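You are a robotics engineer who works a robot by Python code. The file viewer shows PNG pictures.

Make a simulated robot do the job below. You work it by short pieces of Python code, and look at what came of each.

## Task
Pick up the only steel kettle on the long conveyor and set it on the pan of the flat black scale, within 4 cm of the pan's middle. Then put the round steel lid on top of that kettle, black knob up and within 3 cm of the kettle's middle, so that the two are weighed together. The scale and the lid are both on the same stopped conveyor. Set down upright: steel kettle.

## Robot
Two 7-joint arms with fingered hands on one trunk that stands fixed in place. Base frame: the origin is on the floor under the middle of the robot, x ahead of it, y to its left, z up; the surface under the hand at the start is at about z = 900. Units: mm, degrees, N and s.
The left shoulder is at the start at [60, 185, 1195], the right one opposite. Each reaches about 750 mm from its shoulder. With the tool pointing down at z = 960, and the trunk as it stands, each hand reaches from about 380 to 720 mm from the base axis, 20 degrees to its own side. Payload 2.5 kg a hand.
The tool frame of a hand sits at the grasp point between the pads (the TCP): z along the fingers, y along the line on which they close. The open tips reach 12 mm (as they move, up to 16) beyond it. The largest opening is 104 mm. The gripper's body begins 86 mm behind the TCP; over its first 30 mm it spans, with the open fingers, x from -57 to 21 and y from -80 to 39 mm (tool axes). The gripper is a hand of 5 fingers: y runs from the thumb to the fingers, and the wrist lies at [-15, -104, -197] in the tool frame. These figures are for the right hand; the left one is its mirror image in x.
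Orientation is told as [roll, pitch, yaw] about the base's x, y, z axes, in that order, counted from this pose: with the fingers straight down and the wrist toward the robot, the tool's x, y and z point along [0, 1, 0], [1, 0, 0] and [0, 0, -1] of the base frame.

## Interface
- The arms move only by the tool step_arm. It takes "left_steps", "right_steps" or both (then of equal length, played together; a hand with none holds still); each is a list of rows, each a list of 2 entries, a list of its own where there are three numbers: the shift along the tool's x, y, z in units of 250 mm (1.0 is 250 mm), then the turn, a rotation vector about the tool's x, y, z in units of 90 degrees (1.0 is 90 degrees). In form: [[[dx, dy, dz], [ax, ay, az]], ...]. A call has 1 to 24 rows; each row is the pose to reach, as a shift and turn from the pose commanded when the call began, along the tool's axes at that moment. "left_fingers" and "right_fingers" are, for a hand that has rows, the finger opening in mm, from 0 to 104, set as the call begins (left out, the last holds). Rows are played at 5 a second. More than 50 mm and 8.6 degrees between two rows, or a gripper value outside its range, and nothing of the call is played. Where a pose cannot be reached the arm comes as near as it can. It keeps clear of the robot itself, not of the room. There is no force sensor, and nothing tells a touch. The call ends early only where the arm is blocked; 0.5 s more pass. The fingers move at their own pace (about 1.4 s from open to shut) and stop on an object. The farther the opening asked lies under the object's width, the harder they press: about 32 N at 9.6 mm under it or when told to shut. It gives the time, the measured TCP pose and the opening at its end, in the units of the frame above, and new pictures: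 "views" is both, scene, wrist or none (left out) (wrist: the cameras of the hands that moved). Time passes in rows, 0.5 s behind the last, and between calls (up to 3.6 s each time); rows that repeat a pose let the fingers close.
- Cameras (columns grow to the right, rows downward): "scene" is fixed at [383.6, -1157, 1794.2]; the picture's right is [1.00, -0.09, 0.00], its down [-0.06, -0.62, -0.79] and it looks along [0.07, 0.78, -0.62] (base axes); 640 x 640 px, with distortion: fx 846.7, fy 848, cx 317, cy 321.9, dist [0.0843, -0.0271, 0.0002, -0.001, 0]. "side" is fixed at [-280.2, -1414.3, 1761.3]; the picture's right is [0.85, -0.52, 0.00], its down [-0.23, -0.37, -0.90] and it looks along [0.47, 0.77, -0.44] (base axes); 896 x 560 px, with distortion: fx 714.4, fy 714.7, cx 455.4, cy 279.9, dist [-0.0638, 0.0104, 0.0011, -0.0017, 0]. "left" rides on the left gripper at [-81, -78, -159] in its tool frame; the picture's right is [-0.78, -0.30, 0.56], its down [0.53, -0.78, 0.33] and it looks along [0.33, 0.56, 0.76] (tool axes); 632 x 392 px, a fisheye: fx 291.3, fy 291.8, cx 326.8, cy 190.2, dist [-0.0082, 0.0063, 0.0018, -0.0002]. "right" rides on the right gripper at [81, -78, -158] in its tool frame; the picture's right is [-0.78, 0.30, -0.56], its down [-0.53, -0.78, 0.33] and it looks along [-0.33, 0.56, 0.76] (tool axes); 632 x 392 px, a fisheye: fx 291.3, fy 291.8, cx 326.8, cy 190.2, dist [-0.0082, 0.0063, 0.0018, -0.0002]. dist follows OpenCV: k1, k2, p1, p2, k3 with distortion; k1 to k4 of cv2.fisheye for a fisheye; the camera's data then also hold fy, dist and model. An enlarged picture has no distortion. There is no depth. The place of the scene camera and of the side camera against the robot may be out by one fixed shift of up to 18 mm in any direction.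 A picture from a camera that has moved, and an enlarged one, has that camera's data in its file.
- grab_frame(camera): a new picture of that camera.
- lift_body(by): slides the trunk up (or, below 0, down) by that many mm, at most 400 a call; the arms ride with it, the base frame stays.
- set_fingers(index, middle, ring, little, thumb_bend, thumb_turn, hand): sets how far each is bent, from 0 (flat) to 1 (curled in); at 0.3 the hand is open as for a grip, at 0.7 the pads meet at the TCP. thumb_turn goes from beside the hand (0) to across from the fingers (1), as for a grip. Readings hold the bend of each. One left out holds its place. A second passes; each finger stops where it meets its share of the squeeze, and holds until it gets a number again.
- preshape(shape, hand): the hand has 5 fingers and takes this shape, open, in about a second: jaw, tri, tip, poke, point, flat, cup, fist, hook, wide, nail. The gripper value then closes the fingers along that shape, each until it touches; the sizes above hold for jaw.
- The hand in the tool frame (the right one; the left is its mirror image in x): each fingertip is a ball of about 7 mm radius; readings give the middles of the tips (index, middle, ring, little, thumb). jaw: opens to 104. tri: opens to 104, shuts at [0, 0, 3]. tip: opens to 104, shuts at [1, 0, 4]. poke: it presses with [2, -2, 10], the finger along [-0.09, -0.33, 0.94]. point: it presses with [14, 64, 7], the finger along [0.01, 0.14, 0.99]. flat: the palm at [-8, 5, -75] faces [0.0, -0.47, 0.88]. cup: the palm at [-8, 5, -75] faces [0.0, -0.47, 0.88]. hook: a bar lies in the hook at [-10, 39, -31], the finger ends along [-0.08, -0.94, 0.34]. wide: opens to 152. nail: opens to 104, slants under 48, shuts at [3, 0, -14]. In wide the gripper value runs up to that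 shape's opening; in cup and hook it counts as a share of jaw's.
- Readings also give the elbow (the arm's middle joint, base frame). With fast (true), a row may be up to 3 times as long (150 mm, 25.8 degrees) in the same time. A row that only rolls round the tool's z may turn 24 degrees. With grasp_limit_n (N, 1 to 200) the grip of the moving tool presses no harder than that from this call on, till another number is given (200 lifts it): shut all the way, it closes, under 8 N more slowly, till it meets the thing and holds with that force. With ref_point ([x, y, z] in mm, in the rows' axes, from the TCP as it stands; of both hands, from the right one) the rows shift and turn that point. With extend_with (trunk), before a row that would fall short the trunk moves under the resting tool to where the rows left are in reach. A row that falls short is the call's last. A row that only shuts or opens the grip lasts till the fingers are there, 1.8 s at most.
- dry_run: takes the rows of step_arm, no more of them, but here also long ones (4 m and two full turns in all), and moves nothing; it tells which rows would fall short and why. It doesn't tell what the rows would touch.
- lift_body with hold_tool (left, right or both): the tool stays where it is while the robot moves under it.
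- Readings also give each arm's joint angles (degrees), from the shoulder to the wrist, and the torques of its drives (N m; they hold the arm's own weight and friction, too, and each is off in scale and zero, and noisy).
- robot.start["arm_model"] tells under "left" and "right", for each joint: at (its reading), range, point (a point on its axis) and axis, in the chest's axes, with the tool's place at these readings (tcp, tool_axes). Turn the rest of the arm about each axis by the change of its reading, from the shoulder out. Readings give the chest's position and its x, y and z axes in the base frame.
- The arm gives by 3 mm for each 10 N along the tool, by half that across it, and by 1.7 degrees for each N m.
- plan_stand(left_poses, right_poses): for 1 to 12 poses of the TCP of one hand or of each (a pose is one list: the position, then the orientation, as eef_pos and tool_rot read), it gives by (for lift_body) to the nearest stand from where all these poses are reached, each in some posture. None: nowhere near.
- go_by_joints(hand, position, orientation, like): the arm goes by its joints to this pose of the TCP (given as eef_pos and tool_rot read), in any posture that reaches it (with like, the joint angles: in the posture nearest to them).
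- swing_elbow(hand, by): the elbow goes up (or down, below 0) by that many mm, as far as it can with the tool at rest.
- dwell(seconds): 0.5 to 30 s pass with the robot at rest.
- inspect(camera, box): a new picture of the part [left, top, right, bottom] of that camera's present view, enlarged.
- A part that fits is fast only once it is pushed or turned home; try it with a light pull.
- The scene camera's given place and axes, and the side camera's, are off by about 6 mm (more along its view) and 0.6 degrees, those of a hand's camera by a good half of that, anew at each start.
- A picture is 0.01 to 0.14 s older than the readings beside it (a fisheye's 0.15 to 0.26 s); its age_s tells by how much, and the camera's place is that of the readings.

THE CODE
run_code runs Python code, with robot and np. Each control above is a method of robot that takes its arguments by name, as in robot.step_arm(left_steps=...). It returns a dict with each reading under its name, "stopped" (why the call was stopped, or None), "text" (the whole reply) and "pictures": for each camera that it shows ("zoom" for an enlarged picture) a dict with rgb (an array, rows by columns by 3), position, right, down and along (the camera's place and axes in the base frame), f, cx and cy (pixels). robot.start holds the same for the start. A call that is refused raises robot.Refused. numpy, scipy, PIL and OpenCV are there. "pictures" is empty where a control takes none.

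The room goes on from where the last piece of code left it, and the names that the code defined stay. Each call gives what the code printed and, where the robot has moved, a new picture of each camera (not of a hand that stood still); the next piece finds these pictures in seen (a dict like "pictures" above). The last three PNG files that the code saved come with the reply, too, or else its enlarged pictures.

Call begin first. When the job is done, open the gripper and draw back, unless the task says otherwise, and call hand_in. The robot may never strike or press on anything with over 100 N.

Request:
begin()

```text
The code runs in /workdir/runs/start0.
time_s: 0.0
left_eef_pos: [453.7, 40.5, 1195.3]
left_tool_rot: [0.0, 0.1, 0.0]
left_finger_gap: 103.5
left_shape: jaw
left_bend: [0.3, 0.3, 0.3, 0.3, 0.3, 0.97]
left_fingertips: [[-6.5, 57.6, 2.8], [11.0, 58.8, 4.1], [27.8, 59.2, -0.1], [42.5, 56.7, -18.8], [0.1, -59.8, 1.3]]
left_joint angles: [112.3, 26.2, -73.8, 99.5, -101.8, 101.3, -109.8]
left_joint torques: [9.74, 0.04, 4.97, -1.41, -0.67, -0.2, 0.03]
left_elbow: [290.9, 285.8, 1294.5]
right_eef_pos: [414.3, -330.1, 1241.1]
right_tool_rot: [0.0, 0.1, -0.2]
right_finger_gap: 103.5
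right_shape: jaw
right_bend: [0.3, 0.3, 0.3, 0.3, 0.3, 0.97]
right_fingertips: [[6.5, 58.5, 2.9], [-10.8, 59.1, 3.7], [-27.6, 58.9, -0.1], [-42.9, 56.7, -19.2], [-0.5, -58.9, 2.0]]
right_joint angles: [105.1, 67.1, -51.2, 96.1, -96.9, 109.0, -155.0]
right_joint torques: [8.58, -2.44, 2.79, -0.09, -0.32, -0.93, 0.0]
right_elbow: [170.9, -424.8, 1239.9]
trunk travel left (down, up): [-750.0, 100.0]
chest position: [4.9, -1.1, 1195.0]
chest axes: [[1.0, -0.0004, -0.0036], [0.0004, 1.0, 0.0014], [0.0036, -0.0014, 1.0]]
at 0 s; pictures: scene, right, left, side
```

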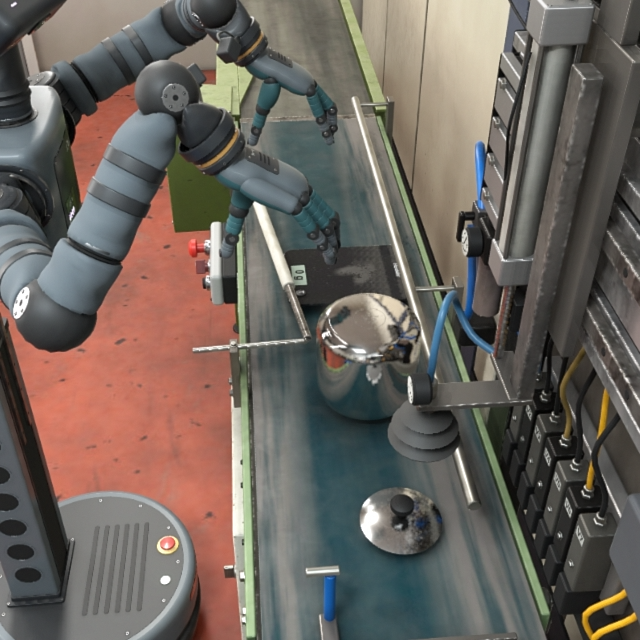

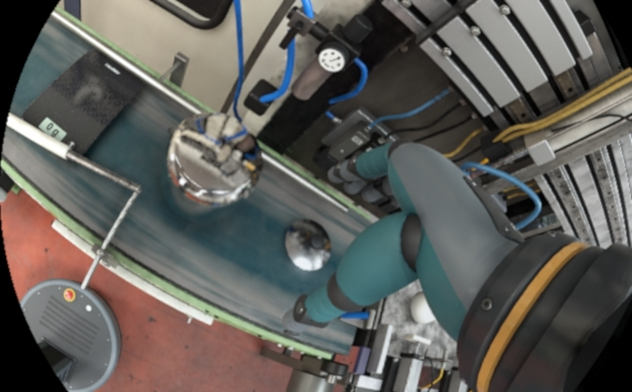

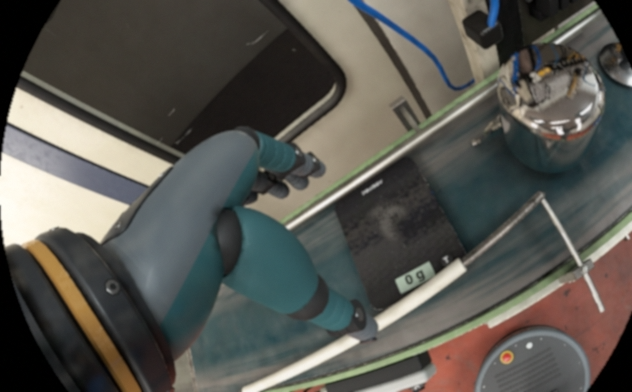

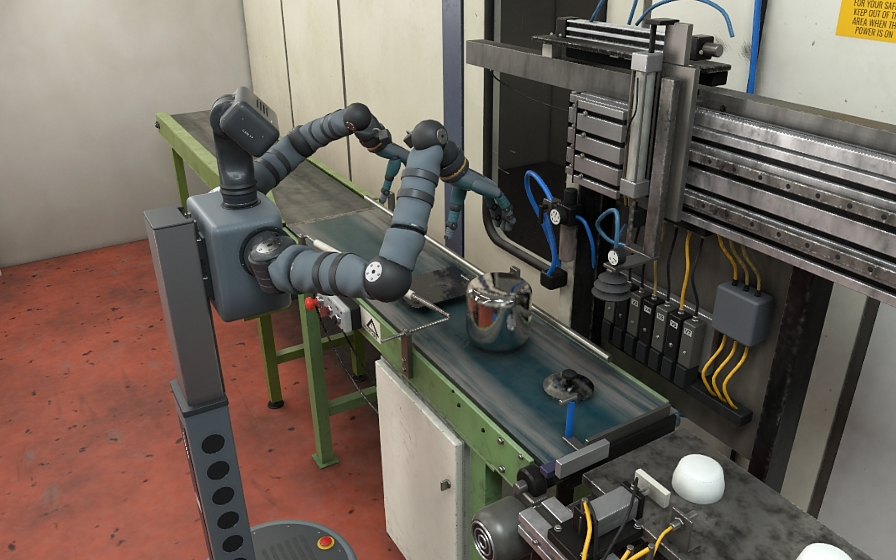

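```python
import numpy as np, cv2
from PIL import Image
print(robot.start.keys())
for k,v in robot.start['pictures'].items():
    print(k,{a:(b if a!='rgb' else b.shape) for a,b in v.items()})
print(robot.start['arm_model'])
a=robot.inspect(camera='scene',box=[290,260,450,440]); Image.fromarray(a['pictures']['zoom']['rgb']).save('a.png')
print({k:v for k,v in a['pictures']['zoom'].items() if k!='rgb'})
a=robot.inspect(camera='side',box=[440,240,560,370]); Image.fromarray(a['pictures']['zoom']['rgb']).save('b.png')
a=robot.inspect(camera='right',box=[140,90,290,230]); Image.fromarray(a['pictures']['zoom']['rgb']).save('c.png')
```

```text
dict_keys(['stopped', 'text', 'time_s', 'left_eef_pos', 'left_tool_rot', 'left_finger_gap', 'left_shape', 'left_bend', 'left_fingertips', 'left_joint angles', 'left_joint torques', 'left_elbow', 'right_eef_pos', 'right_tool_rot', 'right_finger_gap', 'right_shape', 'right_bend', 'right_fingertips', 'right_joint angles', 'right_joint torques', 'right_elbow', 'trunk travel left (down, up)', 'chest position', 'chest axes', 'pictures', 'arm_model'])
scene {'position': array([  383.6, -1157. ,  1794.2]), 'right': array([ 0.9956, -0.094 ,  0.    ]), 'down': array([-0.0581, -0.6153, -0.7861]), 'along': array([ 0.0739,  0.7826, -0.6181]), 'f': 846.7, 'cx': 317.0, 'cy': 321.9, 'fy': 848.0, 'dist': array([ 0.0843, -0.0271,  0.0002, -0.001 ,  0.    ]), 'model': 'radial', 'age_s': 0.094, 'rgb': (640, 640, 3)}
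right {'position': array([ 338.2, -250.4, 1400.7]), 'right': array([ 0.2944, -0.7768,  0.5567]), 'down': array([-0.7787, -0.5327, -0.3316]), 'along': array([ 0.5541, -0.3359, -0.7617]), 'f': 291.3, 'cx': 326.8, 'cy': 190.2, 'fy': 291.8, 'dist': array([-0.0082,  0.0063,  0.0018, -0.0002]), 'model': 'fisheye', 'age_s': 0.209, 'rgb': (392, 632, 3)}
left {'position': array([ 375.5,  -41.1, 1355.2]), 'right': array([-0.2986, -0.7757, -0.556 ]), 'down': array([-0.7772,  0.5358, -0.3302]), 'along': array([ 0.5539,  0.3334, -0.7629]), 'f': 291.3, 'cx': 326.8, 'cy': 190.2, 'fy': 291.8, 'dist': array([-0.0082,  0.0063,  0.0018, -0.0002]), 'model': 'fisheye', 'age_s': 0.248, 'rgb': (392, 632, 3)}
side {'position': array([ -280.2, -1414.3,  1761.3]), 'right': array([ 0.8547, -0.5191,  0.    ]), 'down': array([-0.2261, -0.3723, -0.9002]), 'along': array([ 0.4673,  0.7694, -0.4356]), 'f': 714.4, 'cx': 455.4, 'cy': 279.9, 'fy': 714.7, 'dist': array([-0.0638,  0.0104,  0.0011, -0.0017,  0.    ]), 'model': 'radial', 'age_s': 0.074, 'rgb': (560, 896, 3)}
{'left': {'at': [112.27, 26.2, -73.79, 99.46, -101.79, 101.32, -109.81], 'range': [[-66.0, 170.0], [-23.0, 147.0], [-147.0, 147.0], [2.0, 144.0], [-164.0, 164.0], [-115.0, 115.0], [-172.0, 172.0]], 'point': [[55.7, 126.4, 0.0], [55.7, 186.6, -0.1], [122.9, 222.5, 27.6], [285.3, 288.8, 100.8], [314.4, 219.4, 138.2], [339.5, 59.6, 200.5], [372.9, 59.5, 156.8]], 'axis': [[0.0, -1.0, 0.0014], [-0.3823, 0.0013, 0.924], [-0.8291, -0.442, -0.3424], [0.481, -0.2516, -0.8398], [-0.145, 0.9219, -0.3592], [0.7481, 0.3398, 0.57], [-0.6065, 0.0015, 0.7951]], 'slides': [False, False, False, False, False, False, False], 'tcp': [445.2, 44.2, 3.9], 'tool_axes': [[0.0001, 1.0, -0.0018], [1.0, -0.0001, 0.0059], [0.0059, -0.0018, -1.0]]}, 'right': {'at': [105.13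, 67.05, -51.18, 96.1, -96.89, 109.05, -154.97], 'range': [[-66.0, 170.0], [-23.0, 147.0], [-147.0, 147.0], [2.0, 144.0], [-164.0, 164.0], [-115.0, 115.0], [-172.0, 172.0]], 'point': [[55.7, -123.2, 0.3], [55.7, -183.4, 0.4], [86.2, -257.9, 8.9], [167.8, -425.9, 44.5], [215.8, -410.8, 111.7], [299.6, -341.3, 246.7], [333.0, -341.4, 203.0]], 'axis': [[0.0, -1.0, 0.0014], [0.2644, -0.0013, -0.9644], [0.376, -0.9207, 0.1044], [-0.7627, -0.2436, 0.5991], [0.4832, 0.4009, 0.7783], [-0.3352, 0.906, -0.2586], [0.6068, -0.0023, -0.7948]], 'slides': [False, False, False, False, False, False, False], 'tcp': [405.3, -326.8, 50.1], 'tool_axes': [[0.0012, 1.0, -0.002], [1.0, -0.0012, 0.0063], [0.0063, -0.002, -1.0]]}}
{'position': array([  383.6, -1157. ,  1794.2]), 'right': array([ 0.9956, -0.094 ,  0.    ]), 'down': array([-0.0581, -0.6153, -0.7861]), 'along': array([ 0.0739,  0.7826, -0.6181]), 'f': 3019.2, 'cx': 131.3, 'cy': 220.2, 'age_s': 0.094}
at 0 s; pictures: a.png, b.png, c.png
```

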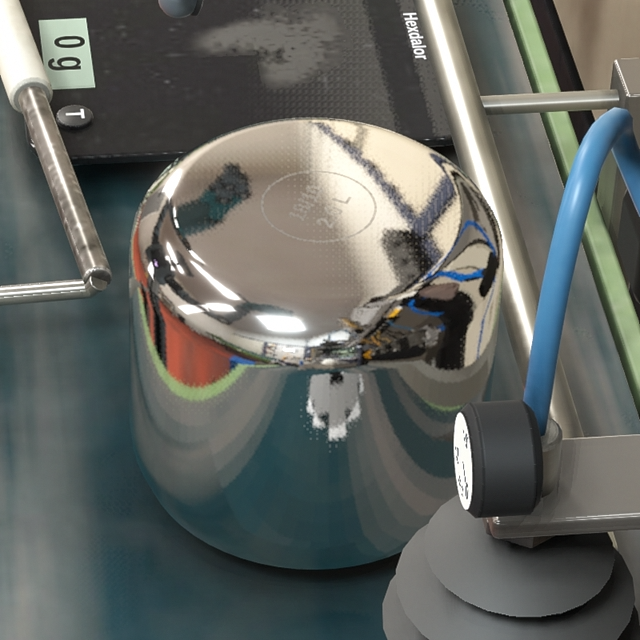

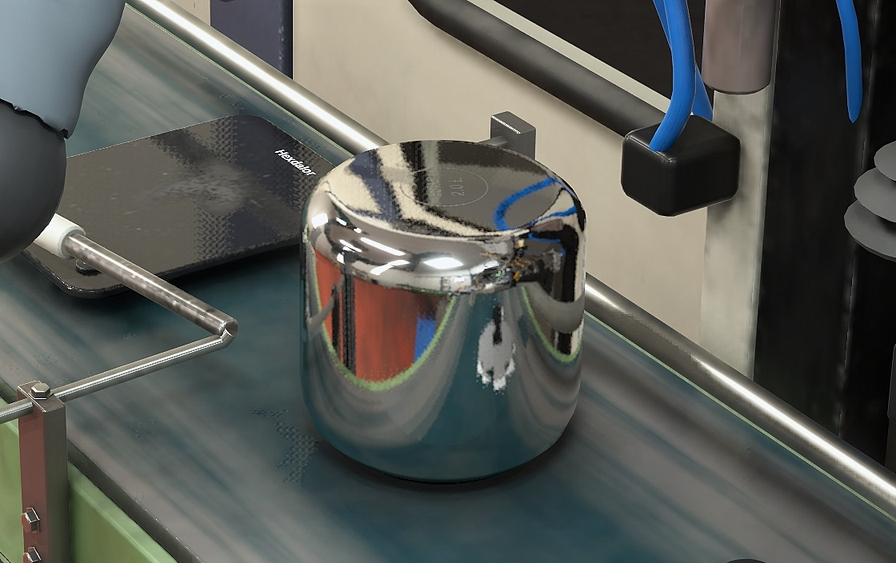

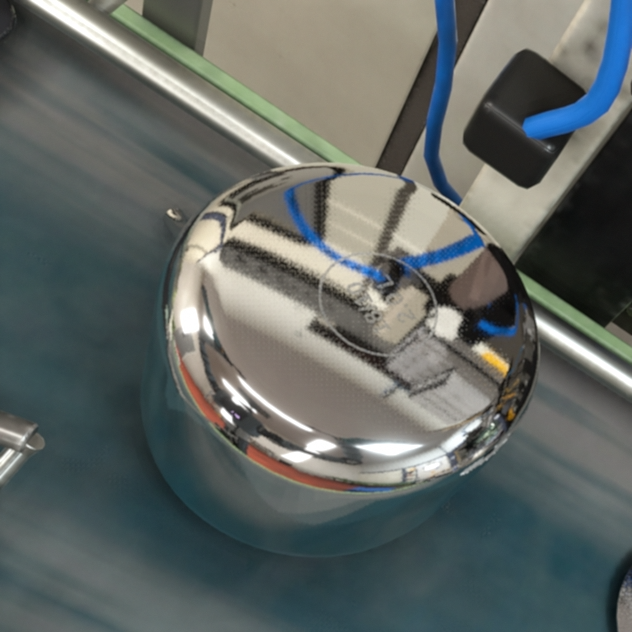

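```python
Z={}
def insp(cam,box,fn=None):
    a=robot.inspect(camera=cam,box=box)['pictures']['zoom']
    if fn: Image.fromarray(a['rgb']).save(fn); Z[fn]=a
    return a
insp('left',[450,30,620,200],'a.png')
insp('scene',[345,470,455,570],'b.png')
insp('left',[320,140,490,320],'c.png')
```

```text
at 0 s; pictures: a.png, b.png, c.png
```

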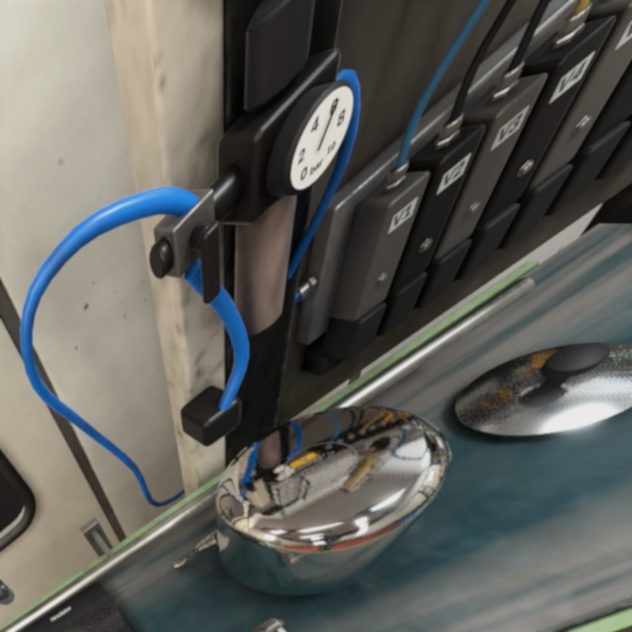

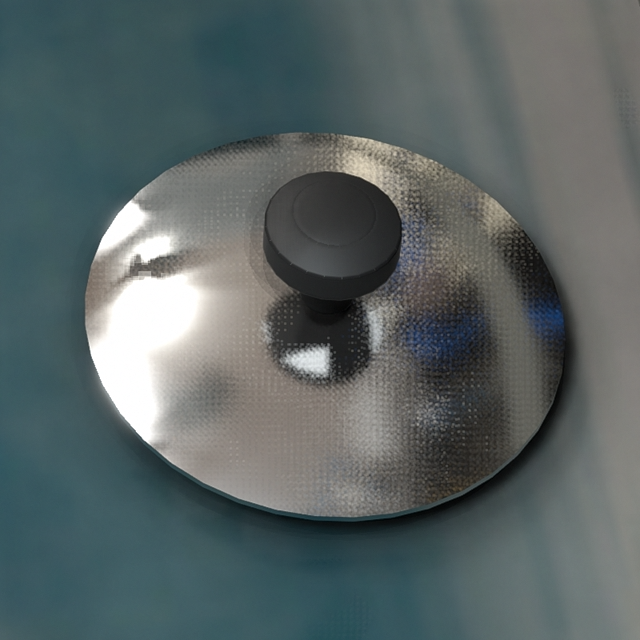

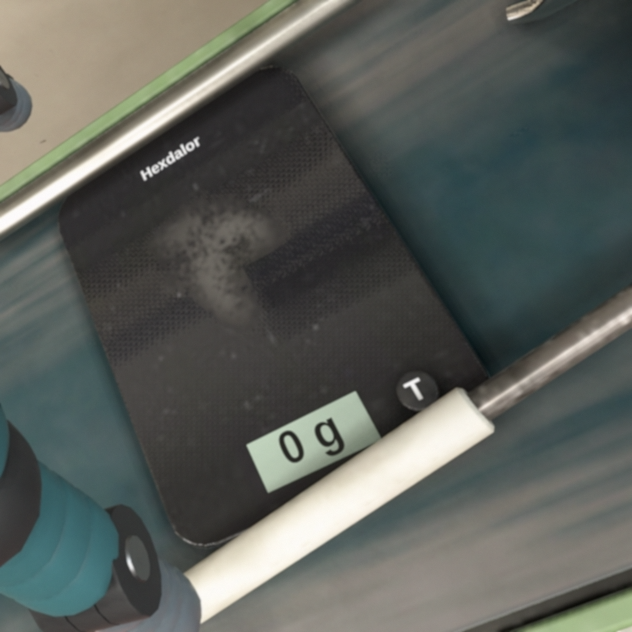

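```python
from scipy.spatial.transform import Rotation as Rot
from scipy.optimize import least_squares
def ray(p,u,v):
    fy=p.get('fy',p['f'])
    x=(u-p['cx'])/p['f']; y=(v-p['cy'])/fy
    m=p.get('model')
    if m=='fisheye':
        td=np.hypot(x,y); k=p['dist']; t=td
        for _ in range(20):
            t=td/(1+k[0]*t**2+k[1]*t**4+k[2]*t**6+k[3]*t**8)
        d=np.array([np.sin(t)*x/max(td,1e-9),np.sin(t)*y/max(td,1e-9),np.cos(t)])
    elif m=='radial':
        K=np.array([[p['f'],0,p['cx']],[0,fy,p['cy']],[0,0,1.]])
        q=cv2.undistortPoints(np.array([[[u,v]]],float),K,np.array(p['dist'],float))[0,0]
        d=np.array([q[0],q[1],1])
    else: d=np.array([x,y,1])
    w=d[0]*np.array(p['right'])+d[1]*np.array(p['down'])+d[2]*np.array(p['along'])
    return np.array(p['position'],float),w/np.linalg.norm(w)
def proj(p,P):
    P=np.atleast_2d(np.array(P,float))-p['position']
    c=np.stack([P@p['right'],P@p['down'],P@p['along']],1)
    fy=p.get('fy',p['f']); m=p.get('model')
    if m=='fisheye':
        r=np.hypot(c[:,0],c[:,1]); t=np.arctan2(r,c[:,2]); k=p['dist']
        td=t*(1+k[0]*t**2+k[1]*t**4+k[2]*t**6+k[3]*t**8)
        x=td*c[:,0]/r; y=td*c[:,1]/r
    else:
        x=c[:,0]/c[:,2]; y=c[:,1]/c[:,2]
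        if m=='radial':
            k1,k2,p1,p2,k3=p['dist']; r2=x*x+y*y; s=1+k1*r2+k2*r2**2+k3*r2**3
            x,y=x*s+2*p1*x*y+p2*(r2+2*x*x), y*s+p1*(r2+2*y*y)+2*p2*x*y
    return np.stack([x*p['f']+p['cx'],y*fy+p['cy']],1)
def onz(p,u,v,z):
    o,d=ray(p,u,v); return o+d*(z-o[2])/d[2]
def tri(*obs):
    A=np.zeros((3,3));b=np.zeros(3);R=[]
    for p,u,v in obs:
        o,d=ray(p,u,v); M=np.eye(3)-np.outer(d,d); A+=M;b+=M@o;R.append((o,d))
    X=np.linalg.solve(A,b)
    return X.round(1),[round(float(np.linalg.norm(np.cross(X-o,d))),1) for o,d in R]
S0=robot.start['pictures']
zl=Z['a.png']; zlid=Z['b.png']; zs=Z['c.png']
insp('left',[460,110,530,170],'a.png')
insp('side',[535,355,605,410],'b.png')
insp('right',[275,210,345,280],'c.png')
```

```text
at 0 s; pictures: a.png, b.png, c.png
```

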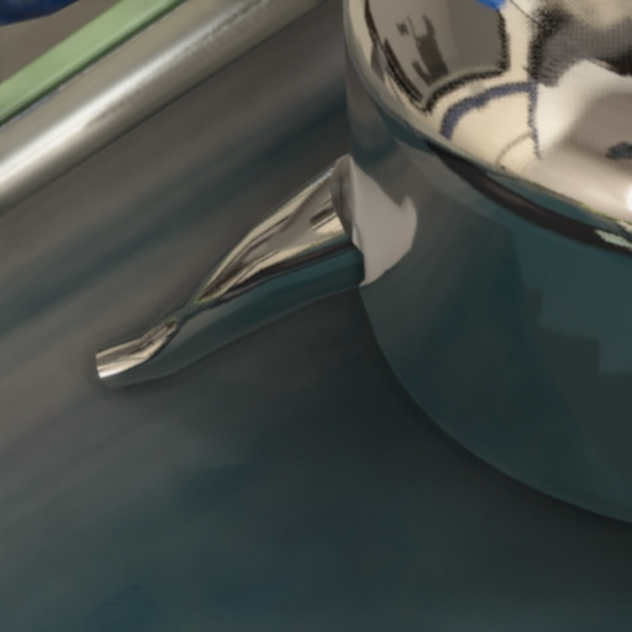

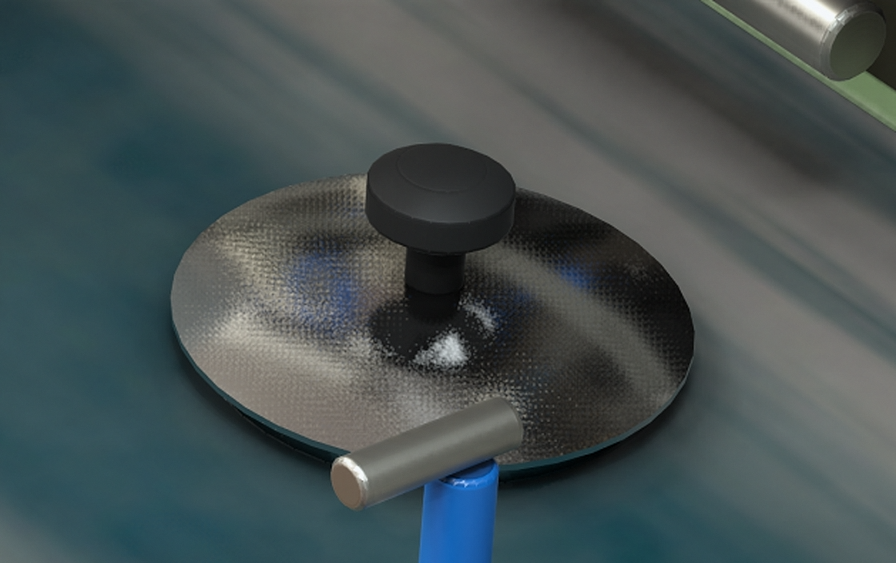

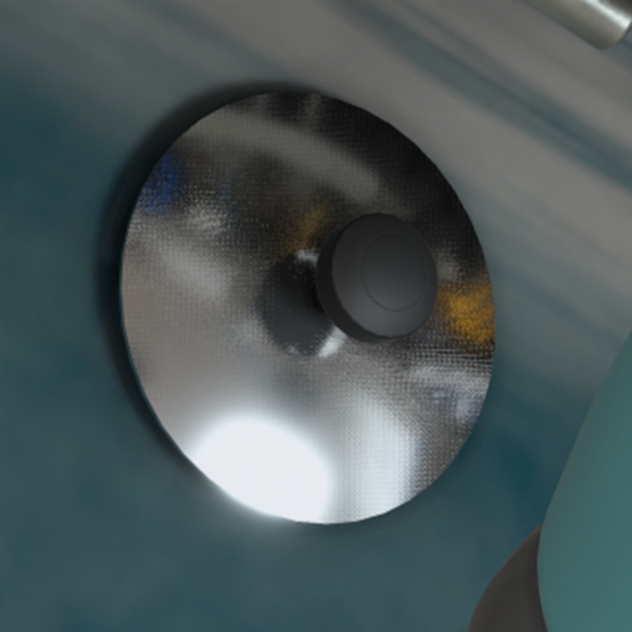

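```python
zsp=Z['a.png']; zlid_s=Z['b.png']; zlid_r=Z['c.png']
print('knob top',tri((zlid,334,209),(zlid_s,443,168),(zlid_r,393,272)))
zk1=insp('scene',[290,260,450,440]); zk2=insp('side',[440,240,560,370]); zk3=insp('right',[140,90,290,230])
print('stamp',tri((zk1,318,207),(zk2,444,187),(zk3,378,304)))
print('T button',tri((zk1,74,116),(zs,416,390)))
print('spout tip',tri((zsp,100,368),(zk3,172,213)))
print('rod corner',tri((zk1,98,280),(zk2,230,328),(zk3,35,440)))
print('rod corner',tri((S0['left'],541,196),(zk3,35,440)))
print('white end',tri((zk1,30,88),(zk2,68,240),(zs,480,408)))
print('logo',tri((zk1,410,36),(zk2,295,163),(zs,171,158)))
for nm,p,pts in [('lid scene',zlid,[(85,315),(566,335),(310,132),(335,518)]),('lid r',zlid_r,[(122,275),(495,335),(290,92),(330,523)])]:
    print(nm,[onz(p,*q,908).round(0) for q in pts])
for q in [(275,62),(55,205),(185,552),(500,390)]:
    print(onz(zs,*q,920).round(0))
print([onz(zk1,*q,1015).round(0) for q in [(131,255),(503,262)]])
print([onz(zk3,*q,1015).round(0) for q in [(165,310),(540,350),(330,162),(360,495)]])
insp('scene',[230,200,440,360],'a.png')
insp('scene',[370,170,560,480],'b.png')
insp('side',[510,150,680,330],'c.png')
```

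```text
knob top (array([ 559.9, -471.3,  952.8]), [5.9, 7.5, 2.8])
stamp (array([ 544.7, -234.5, 1060.2]), [5.2, 5.9, 4.9])
T button (array([462.4,   7.5, 939. ]), [3.7, 3.7])
spout tip (array([ 606.2, -124.7,  912.4]), [0.1, 0.1])
rod corner (array([ 463.2, -159.1,  967.4]), [5.5, 5.1, 2.3])
rod corner (array([ 462.5, -155.4,  950. ]), [3.2, 3.2])
white end (array([441.7, -13.6, 964.3]), [7.5, 6.7, 4.7])
logo (array([638.5,  60.8, 930.8]), [6.4, 6.6, 4.9])
lid scene [array([ 506., -453.,  908.]), array([ 612., -468.,  908.]), array([ 565., -405.,  908.]), array([ 552., -512.,  908.])]
lid r [array([ 543., -425.,  908.]), array([ 579., -524.,  908.]), array([ 607., -447.,  908.]), array([ 515., -497.,  908.])]
[655. -17. 920.]
[657. 145. 920.]
[441. 147. 920.]
[447. -22. 920.]
[array([ 474., -193., 1015.]), array([ 626., -212., 1015.])]
[array([ 513., -172., 1015.]), array([ 592., -301., 1015.]), array([ 614., -181., 1015.]), array([ 487., -268., 1015.])]
at 0 s; pictures: a.png, b.png, c.png
```

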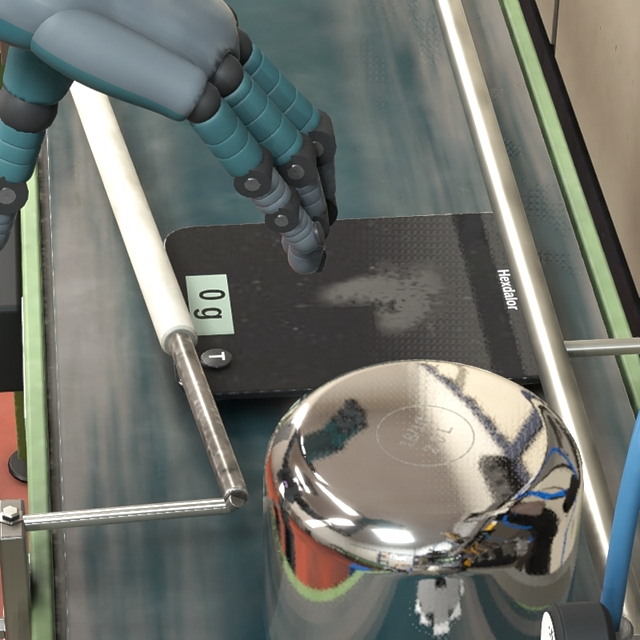

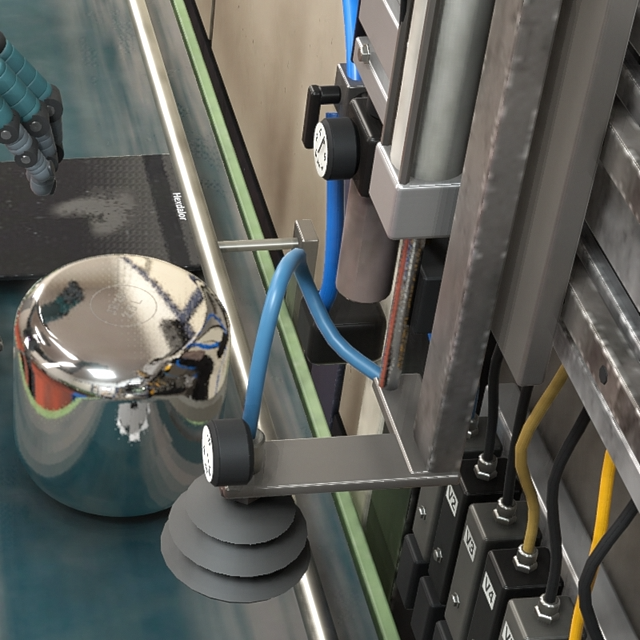

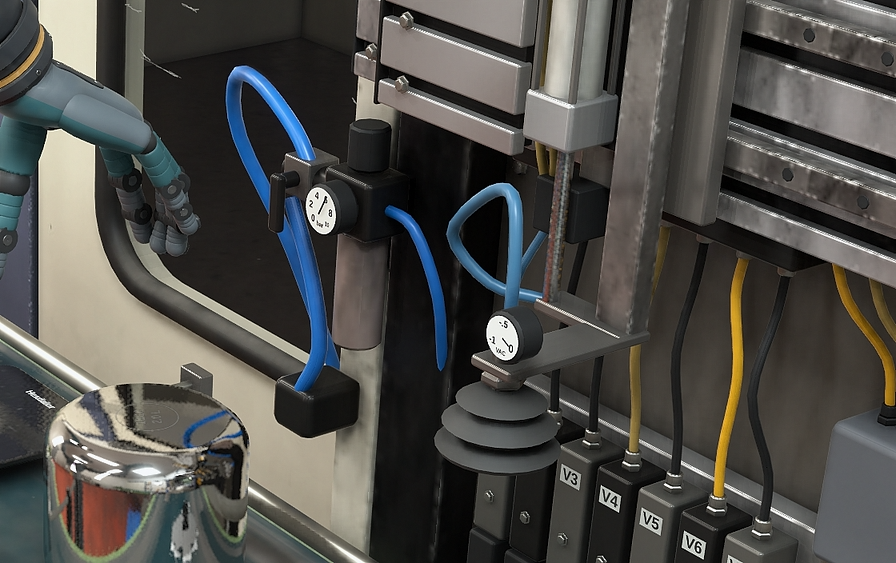

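```python
za,zb,zc=Z['a.png'],Z['b.png'],Z['c.png']
print('vac gauge',tri((zb,207,455),(zc,503,336)))
print('bar gauge',tri((zb,320,152),(zc,321,210),(S0['right'],332,60)))
print('plate corner',tri((zb,221,490),(zc,510,375)))
print('plate far corner',tri((zb,460,478),(zc,648,335)))
print('cyl block',tri((zb,400,183),(zc,575,108)))
print('blue tube top',tri((zb,297,252),(zc,497,186)))
print('rail end',tri((S0['scene'],474,505),(S0['side'],607,358),(zl,528,287)))
print('sensor T',tri((S0['scene'],308,571),(zlid_s,348,483)))
print('post',tri((za,10,513),(zk2,42,390),(S0['right'],104,254),(S0['left'],586,267)))
print('post far',tri((zb,304,225),(zc,195,368)))
insp('left',[485,35,615,185],'a.png')
insp('right',[150,100,280,225],'b.png')
insp('side',[455,262,545,362],'c.png')
```

```text
vac gauge (array([ 520.5, -608.2, 1272.5]), [3.3, 3.3])
bar gauge (array([ 653.8, -282.5, 1208.8]), [4.6, 6.1, 7.1])
plate corner (array([ 529.4, -606.4, 1247.3]), [4.6, 4.6])
plate far corner (array([ 638.9, -604.1, 1244.2]), [3.4, 3.4])
cyl block (array([ 605.2, -559.5, 1375.1]), [4.4, 4.4])
blue tube top (array([ 569.2, -542.3, 1329.7]), [3.7, 3.7])
rail end (array([ 634.7, -503.8,  975.9]), [5.0, 4.0, 6.5])
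sensor T (array([ 428.5, -603.5, 1007.9]), [6.0, 6.0])
post (array([ 349.7, -157.7,  962.9]), [7.7, 5.7, 6.1, 6.3])
post far (array([717.3, -60.3, 992.3]), [6.0, 6.0])
at 0 s; pictures: a.png, b.png, c.png
```

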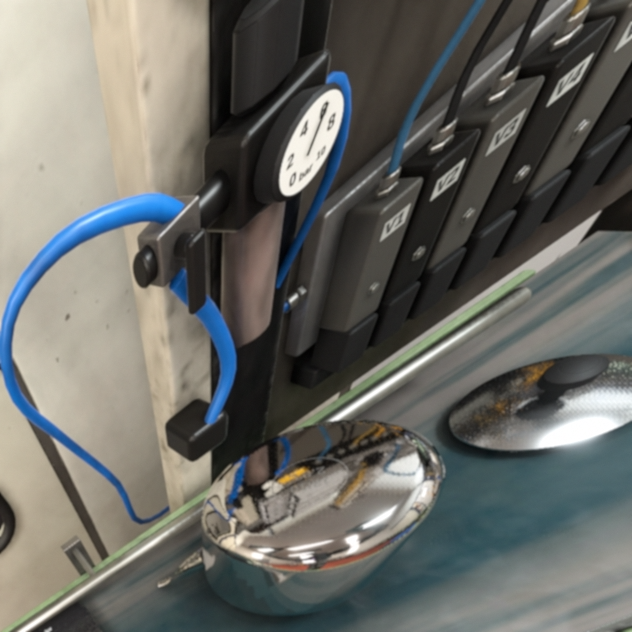

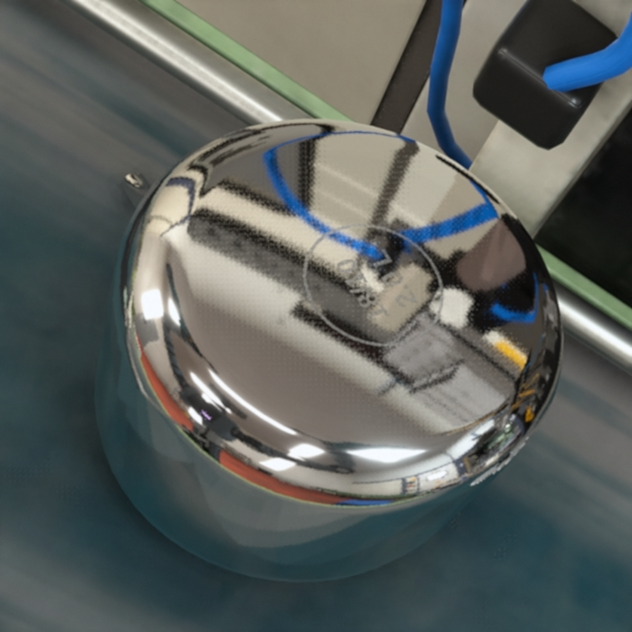

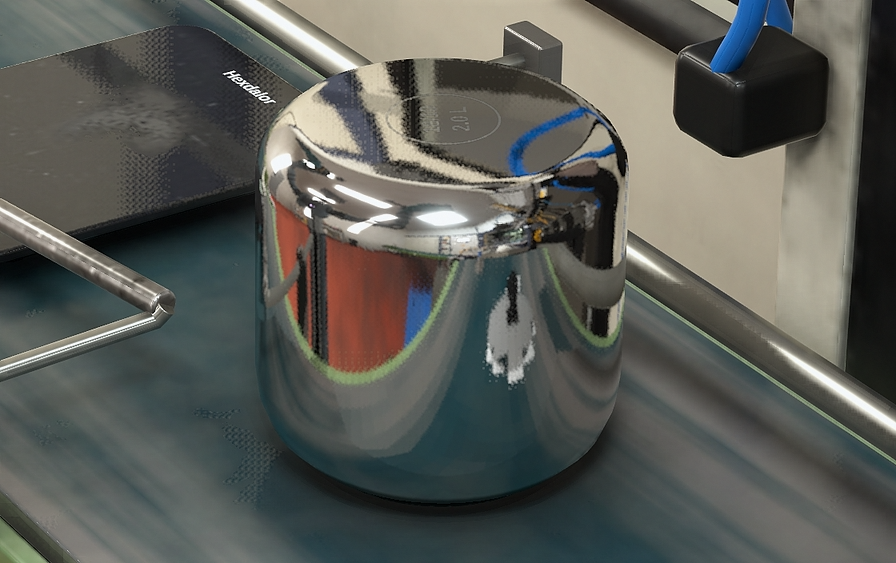

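```python
zkl,zkr,zks=Z['a.png'],Z['b.png'],Z['c.png']
OBS={ 'knob':[('scene',zlid,334,209),('side',zlid_s,443,168),('right',zlid_r,393,272)],
 'stamp':[('scene',zk1,318,207),('side',zks,443,121),('right',zkr,373,285)],
 'T':[('scene',zk1,74,116),('left',zs,416,390)],
 'spout':[('left',zsp,100,366),('right',zkr,131,179)],
 'rodc':[('scene',zk1,98,280),('side',zks,165,302),('right',zk3,35,440),('left',S0['left'],541,196)],
 'logo':[('scene',zk1,410,36),('side',zks,249,88),('left',zs,171,158)],
 'vac':[('scene',zb,207,455),('side',zc,503,336)],
 'bar':[('scene',zb,320,152),('side',zc,321,210),('right',S0['right'],332,60),('left',zkl,313,142)],
 'pfc':[('scene',zb,460,478),('side',zc,648,335)],
 'post':[('scene',za,10,513),('side',zk2,42,390)],
 'estop':[('scene',S0['scene'],168,544),('side',S0['side'],326,542),('right',S0['right'],70,294),('left',S0['left'],507,357)],
}
cams=['scene','side','left','right']
def adj(p,c):
    q=dict(p); R=Rot.from_rotvec(np.radians(c[3:6])).as_matrix()
    q['position']=np.array(p['position'])+c[:3]
    for k in('right','down','along'): q[k]=R@np.array(p[k])
    return q
names=list(OBS); X0=np.array([tri(*[o[1:] for o in OBS[n]])[0] for n in names])
def res(v):
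    C={c:v[6*i:6*i+6].copy() for i,c in enumerate(cams)}; sh=v[24:27]; X=v[27:].reshape(-1,3); r=[]
    for c in cams:
        s=(4,.4) if c in('scene','side') else (2,.22)
        r+=list(C[c][:3]/s[0])+list(C[c][3:]/s[1])
    r+=list(sh/9)
    C['scene'][:3]+=sh; C['side'][:3]+=sh
    for n,x in zip(names,X):
        for c,p,u,w in OBS[n]:
            e=proj(adj(p,C[c]),x)[0]-[u,w]; r+=list(e/(1.0 if 'model' in p else 3.0))
    return np.array(r)
sol=least_squares(res,np.r_[np.zeros(27),X0.ravel()])
print(sol.cost,sol.x[:24].reshape(4,6).round(2),sol.x[24:27].round(1))
for n,x in zip(names,sol.x[27:].reshape(-1,3)): print(n,x.round(1))
CC={c:sol.x[6*i:6*i+6].copy() for i,c in enumerate(cams)}
CC['scene'][:3]+=sol.x[24:27];CC['side'][:3]+=sol.x[24:27]
def tang(p,u,v):
    o,d=ray(p,u,v); n=np.array([-d[1],d[0]]); n/=np.linalg.norm(n); return o[:2],n
L=[tang(adj(zk1,CC['scene']),130,300),tang(adj(zk1,CC['scene']),502,290),tang(adj(zks,CC['side']),256,280),tang(adj(zks,CC['side']),629,220),tang(adj(zkr,CC['right']),107,305),tang(adj(zkr,CC['right']),515,460),tang(adj(zsp,CC['left']),348,100)]
s=least_squares(lambda v:[abs((v[:2]-o)@n)-v[2] for o,n in L],[545,-235,72]); print(s.x,s.fun)
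```

```text
18.666965951732294 [[ 0.64 -2.22  1.56 -0.46 -0.21  0.4 ]
 [-0.47  2.9  -2.28  0.07  0.16  0.13]
 [ 2.3  -0.08 -4.18 -0.01 -0.01  0.23]
 [-2.34 -0.09  4.36  0.26  0.09 -0.19]] [ 0.9  3.5 -3.6]
knob [ 557.  -471.6  948.5]
stamp [ 542.7 -232.4 1053.1]
T [462.9   8.5 924.4]
spout [ 605.4 -122.9  914.9]
rodc [ 461.6 -153.4  956.4]
logo [635.4  62.2 923.9]
vac [ 520.8 -600.2 1261.8]
bar [ 647.4 -284.4 1208. ]
pfc [ 641.4 -594.2 1232.3]
post [ 347.5 -151.   952. ]
estop [164.8  35.4 231.8]
[ 542.87036686 -233.46054328   74.08057471] [-0.05954327  0.70472766  0.72099988  0.18004663 -0.01318291 -0.67169258
 -0.8613554 ]
at 0 s; pictures: none, as the robot has not moved
```

```python
def show(r,h=('left','right')):
    print('t',r['time_s'],'stopped',r['stopped'])
    for s in h:
        print(s,r[s+'_eef_pos'],r[s+'_tool_rot'],'gap',r[s+'_finger_gap'],r[s+'_shape'],r[s+'_bend'],'\n  tips',r[s+'_fingertips'],'\n  q',r[s+'_joint angles'],'\n  tau',r[s+'_joint torques'],'elbow',r[s+'_elbow'])
r=robot.preshape(shape='wide',hand='right'); print(r['text'])
insp('scene',[170,90,380,300],'a.png')
r=robot.set_fingers(index=0.1,middle=0.1,ring=0.1,little=0.1,thumb_bend=0.1,hand='right'); show(r,['right'])
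insp('scene',[170,90,380,300],'b.png')
r=robot.set_fingers(index=0,middle=0,ring=0,little=0,thumb_bend=0,hand='right'); show(r,['right'])
insp('scene',[170,90,380,300],'c.png')
```

```text
time_s: 0.9
left_eef_pos: [453.2, 40.5, 1195.0]
left_tool_rot: [0.0, 0.1, 0.0]
left_finger_gap: 103.5
left_shape: jaw
left_bend: [0.3, 0.3, 0.3, 0.3, 0.3, 0.97]
left_fingertips: [[-6.5, 57.6, 2.8], [11.0, 58.8, 4.1], [27.8, 59.2, -0.1], [42.5, 56.7, -18.8], [0.1, -59.8, 1.3]]
left_joint angles: [112.3, 26.1, -73.8, 99.5, -101.7, 101.4, -109.8]
left_joint torques: [9.62, -0.21, 4.98, -1.46, -0.66, -0.21, 0.03]
left_elbow: [290.9, 285.8, 1294.5]
right_eef_pos: [414.6, -330.3, 1240.8]
right_tool_rot: [0.1, 0.1, -0.2]
right_finger_gap: 151.0
right_shape: wide
right_bend: [0.14, 0.17, 0.14, 0.03, 0.0, 1.0]
right_fingertips: [[5.6, 82.8, -14.1], [-11.1, 82.3, -12.1], [-28.3, 82.2, -15.9], [-44.2, 74.8, -34.0], [-0.2, -83.0, -14.9]]
right_joint angles: [105.1, 67.1, -51.2, 96.0, -96.9, 109.0, -155.0]
right_joint torques: [8.12, -1.63, 2.74, 0.01, -0.32, -1.03, 0.01]
right_elbow: [170.9, -424.8, 1239.9]
trunk travel left (down, up): [-750.0, 100.0]
chest position: [4.9, -1.2, 1195.0]
chest axes: [[1.0, 0.0001, -0.0036], [-0.0001, 1.0, 0.0014], [0.0036, -0.0014, 1.0]]
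t 2.8 stopped None
right [413.3, -327.6, 1241.1] [0.1, 0.1, -0.2] gap 140.4 fingers [0.11, 0.1, 0.1, 0.11, 0.16, 1.0] 
  tips [[8.5, 83.0, -11.0], [-11.1, 92.1, -8.4], [-30.7, 86.6, -14.1], [-48.8, 69.4, -28.9], [-19.3, -69.5, -5.5]] 
  q [105.1, 67.1, -51.1, 96.5, -96.7, 109.2, -154.5] 
  tau [9.1, -2.12, 2.97, -0.08, -0.31, -0.8, 0.07] elbow [170.9, -424.8, 1239.9]
t 4.1 stopped None
right [412.8, -327.9, 1241.6] [0.1, 0.1, -0.2] gap 158.5 fingers [0.0, 0.0, 0.0, 0.0, 0.04, 1.0] 
  tips [[12.4, 96.3, -23.7], [-11.2, 106.0, -20.0], [-32.5, 96.8, -23.4], [-54.3, 77.9, -38.2], [-19.7, -74.7, -8.8]] 
  q [105.2, 67.1, -51.1, 96.5, -96.6, 109.3, -154.5] 
  tau [8.27, -2.28, 3.0, -0.13, -0.33, -0.91, -0.02] elbow [171.8, -430.1, 1239.6]
at 4 s; pictures: scene, right, side, a.png, b.png, c.png
```

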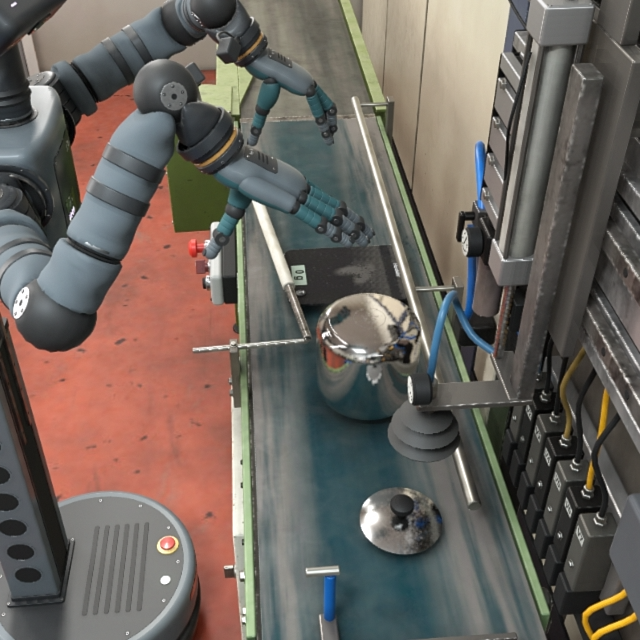

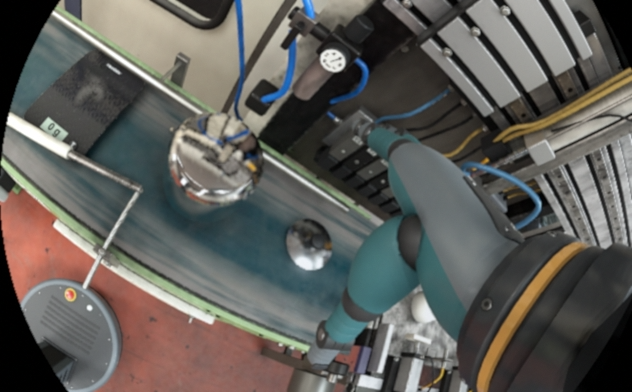

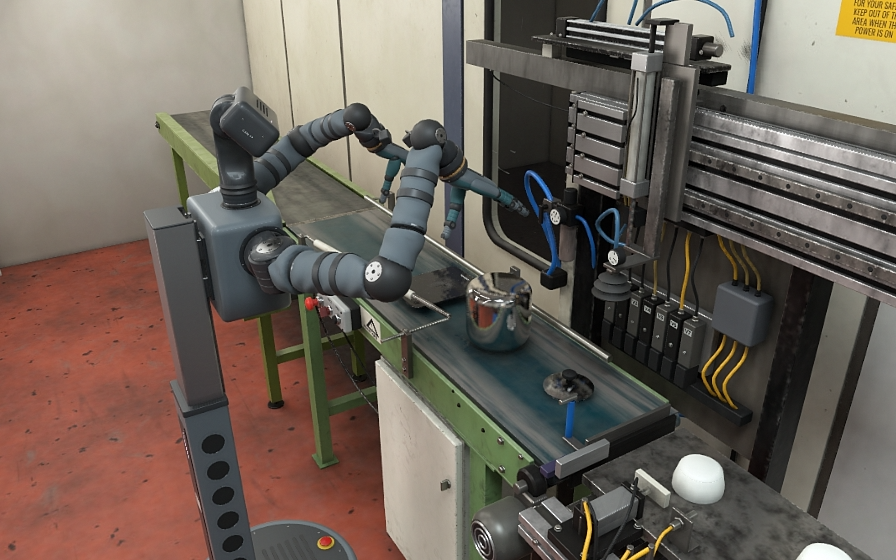

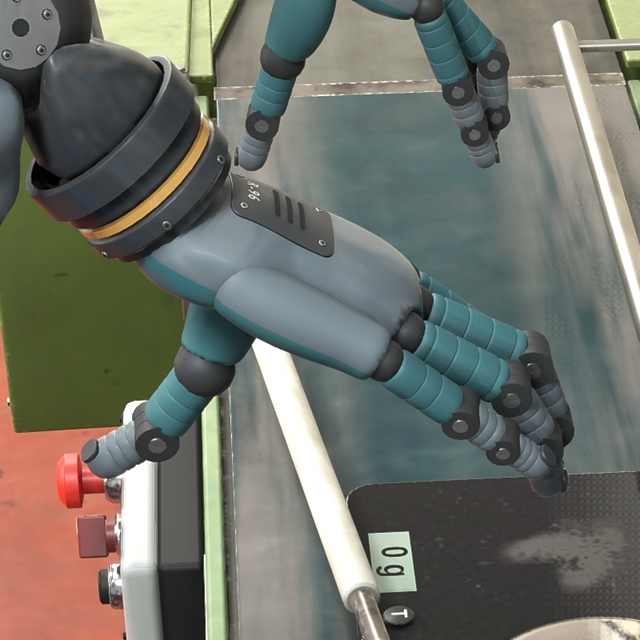

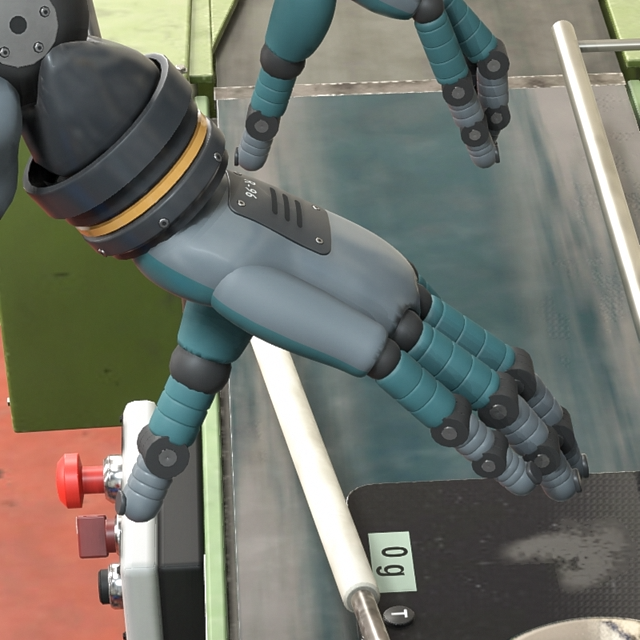

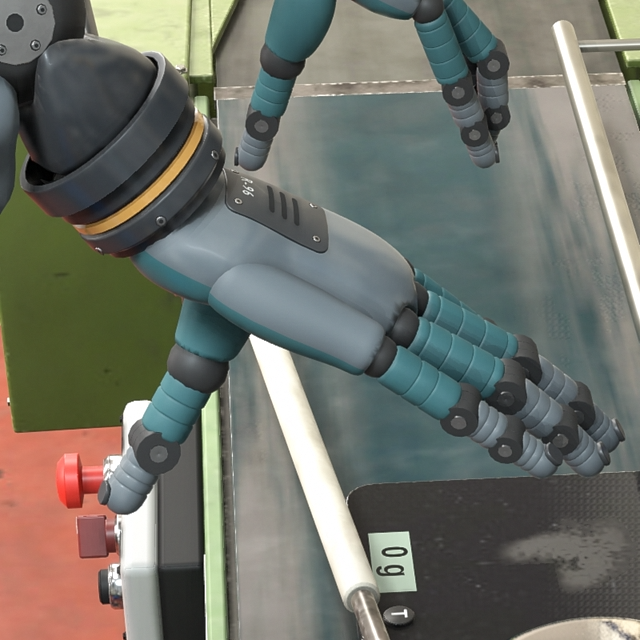

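```python
R0=np.array([[0,1,0],[1,0,0],[0,0,-1.]]).T
def rpy2R(a): return Rot.from_euler('xyz',a,degrees=True).as_matrix()@R0
def R2rpy(R): return Rot.from_matrix(R@R0.T).as_euler('xyz',degrees=True)
def Rv(ax,deg): ax=np.array(ax,float); return Rot.from_rotvec(ax/np.linalg.norm(ax)*np.radians(deg)).as_matrix()
AM=robot.start['arm_model']
CH_R=np.array(robot.start['chest axes']).T; CH_P=np.array(robot.start['chest position'])
def fk(h,q,zc=1195.):
    m=AM[h]; R=np.eye(3); t=np.zeros(3); pts=[]
    for i in range(7):
        p=np.array(m['point'][i]); pts.append(R@p+t)
        Ri=Rv(m['axis'][i],q[i]-m['at'][i]); t=R@(p-Ri@p)+t; R=R@Ri
    o=np.array([CH_P[0],CH_P[1],zc])
    return CH_R@(R@np.array(m['tcp'])+t)+o, CH_R@R@np.array(m['tool_axes']).T, np.array(pts)@CH_R.T+o
def ik(h,P,R,q0,zc=1195.,w=0.02):
    rg=np.array(AM[h]['range']); q0=np.clip(q0,rg[:,0]+1.1,rg[:,1]-1.1)
    def f(q):
        p,r,_=fk(h,q,zc); return np.r_[p-P,np.degrees(Rot.from_matrix(r@R.T).as_rotvec())*3,w*(q-q0)]
    s=least_squares(f,q0,bounds=(rg[:,0]+1,rg[:,1]-1),max_nfev=60); return s.x,np.linalg.norm(s.fun[:6])
def pose(r,h): return np.array(r[h+'_eef_pos']),rpy2R(r[h+'_tool_rot'])
for h in('left','right'):
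    p,R,pts=fk(h,r[h+'_joint angles']); print(p.round(1),R2rpy(R).round(1),r[h+'_eef_pos'],pts[3].round(),pts[5].round())
r=robot.preshape(shape='flat',hand='right'); show(r,['right'])
insp('side',[420,140,560,260],'a.png')
r=robot.preshape(shape='cup',hand='right'); show(r,['right'])
insp('side',[420,140,560,260],'b.png');insp('scene',[170,90,380,300],'c.png')
```

```text
[ 449.6   43.1 1197.2] [ 0.  -0.1 -0. ] [453.2, 40.5, 1195.0] [ 291.  287. 1295.] [ 345.   58. 1394.]
[ 408.5 -326.6 1243.3] [ 0.  -0.1 -0.1] [412.8, -327.9, 1241.6] [ 172. -427. 1238.] [ 304. -342. 1440.]
t 5.0 stopped None
right [412.8, -327.9, 1241.6] [0.1, 0.1, -0.2] gap 0.0 flat [0.0, 0.0, 0.0, 0.0, 0.33, 0.17] 
  tips [[12.7, 98.3, -27.1], [-11.2, 106.0, -20.0], [-32.5, 96.8, -23.4], [-54.2, 76.0, -35.7], [52.2, 49.1, -42.3]] 
  q [105.2, 67.1, -51.1, 96.5, -96.7, 109.4, -154.5] 
  tau [8.75, -2.49, 3.01, -0.36, -0.35, -1.1, 0.07] elbow [171.8, -430.1, 1239.6]
t 5.9 stopped None
right [412.8, -327.9, 1241.6] [0.1, 0.1, -0.2] gap 60.0 cup [0.0, 0.0, 0.0, 0.0, 0.32, 0.14] 
  tips [[17.9, 95.9, -23.8], [-9.9, 109.6, -23.7], [-36.8, 97.9, -24.8], [-63.3, 73.8, -35.4], [52.3, 43.2, -35.4]] 
  q [105.2, 67.1, -51.1, 96.5, -96.6, 109.3, -154.5] 
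  tau [8.39, -2.13, 2.92, -0.04, -0.36, -0.93, 0.04] elbow [171.8, -430.1, 1239.6]
at 6 s; pictures: scene, right, side, a.png, b.png, c.png
```

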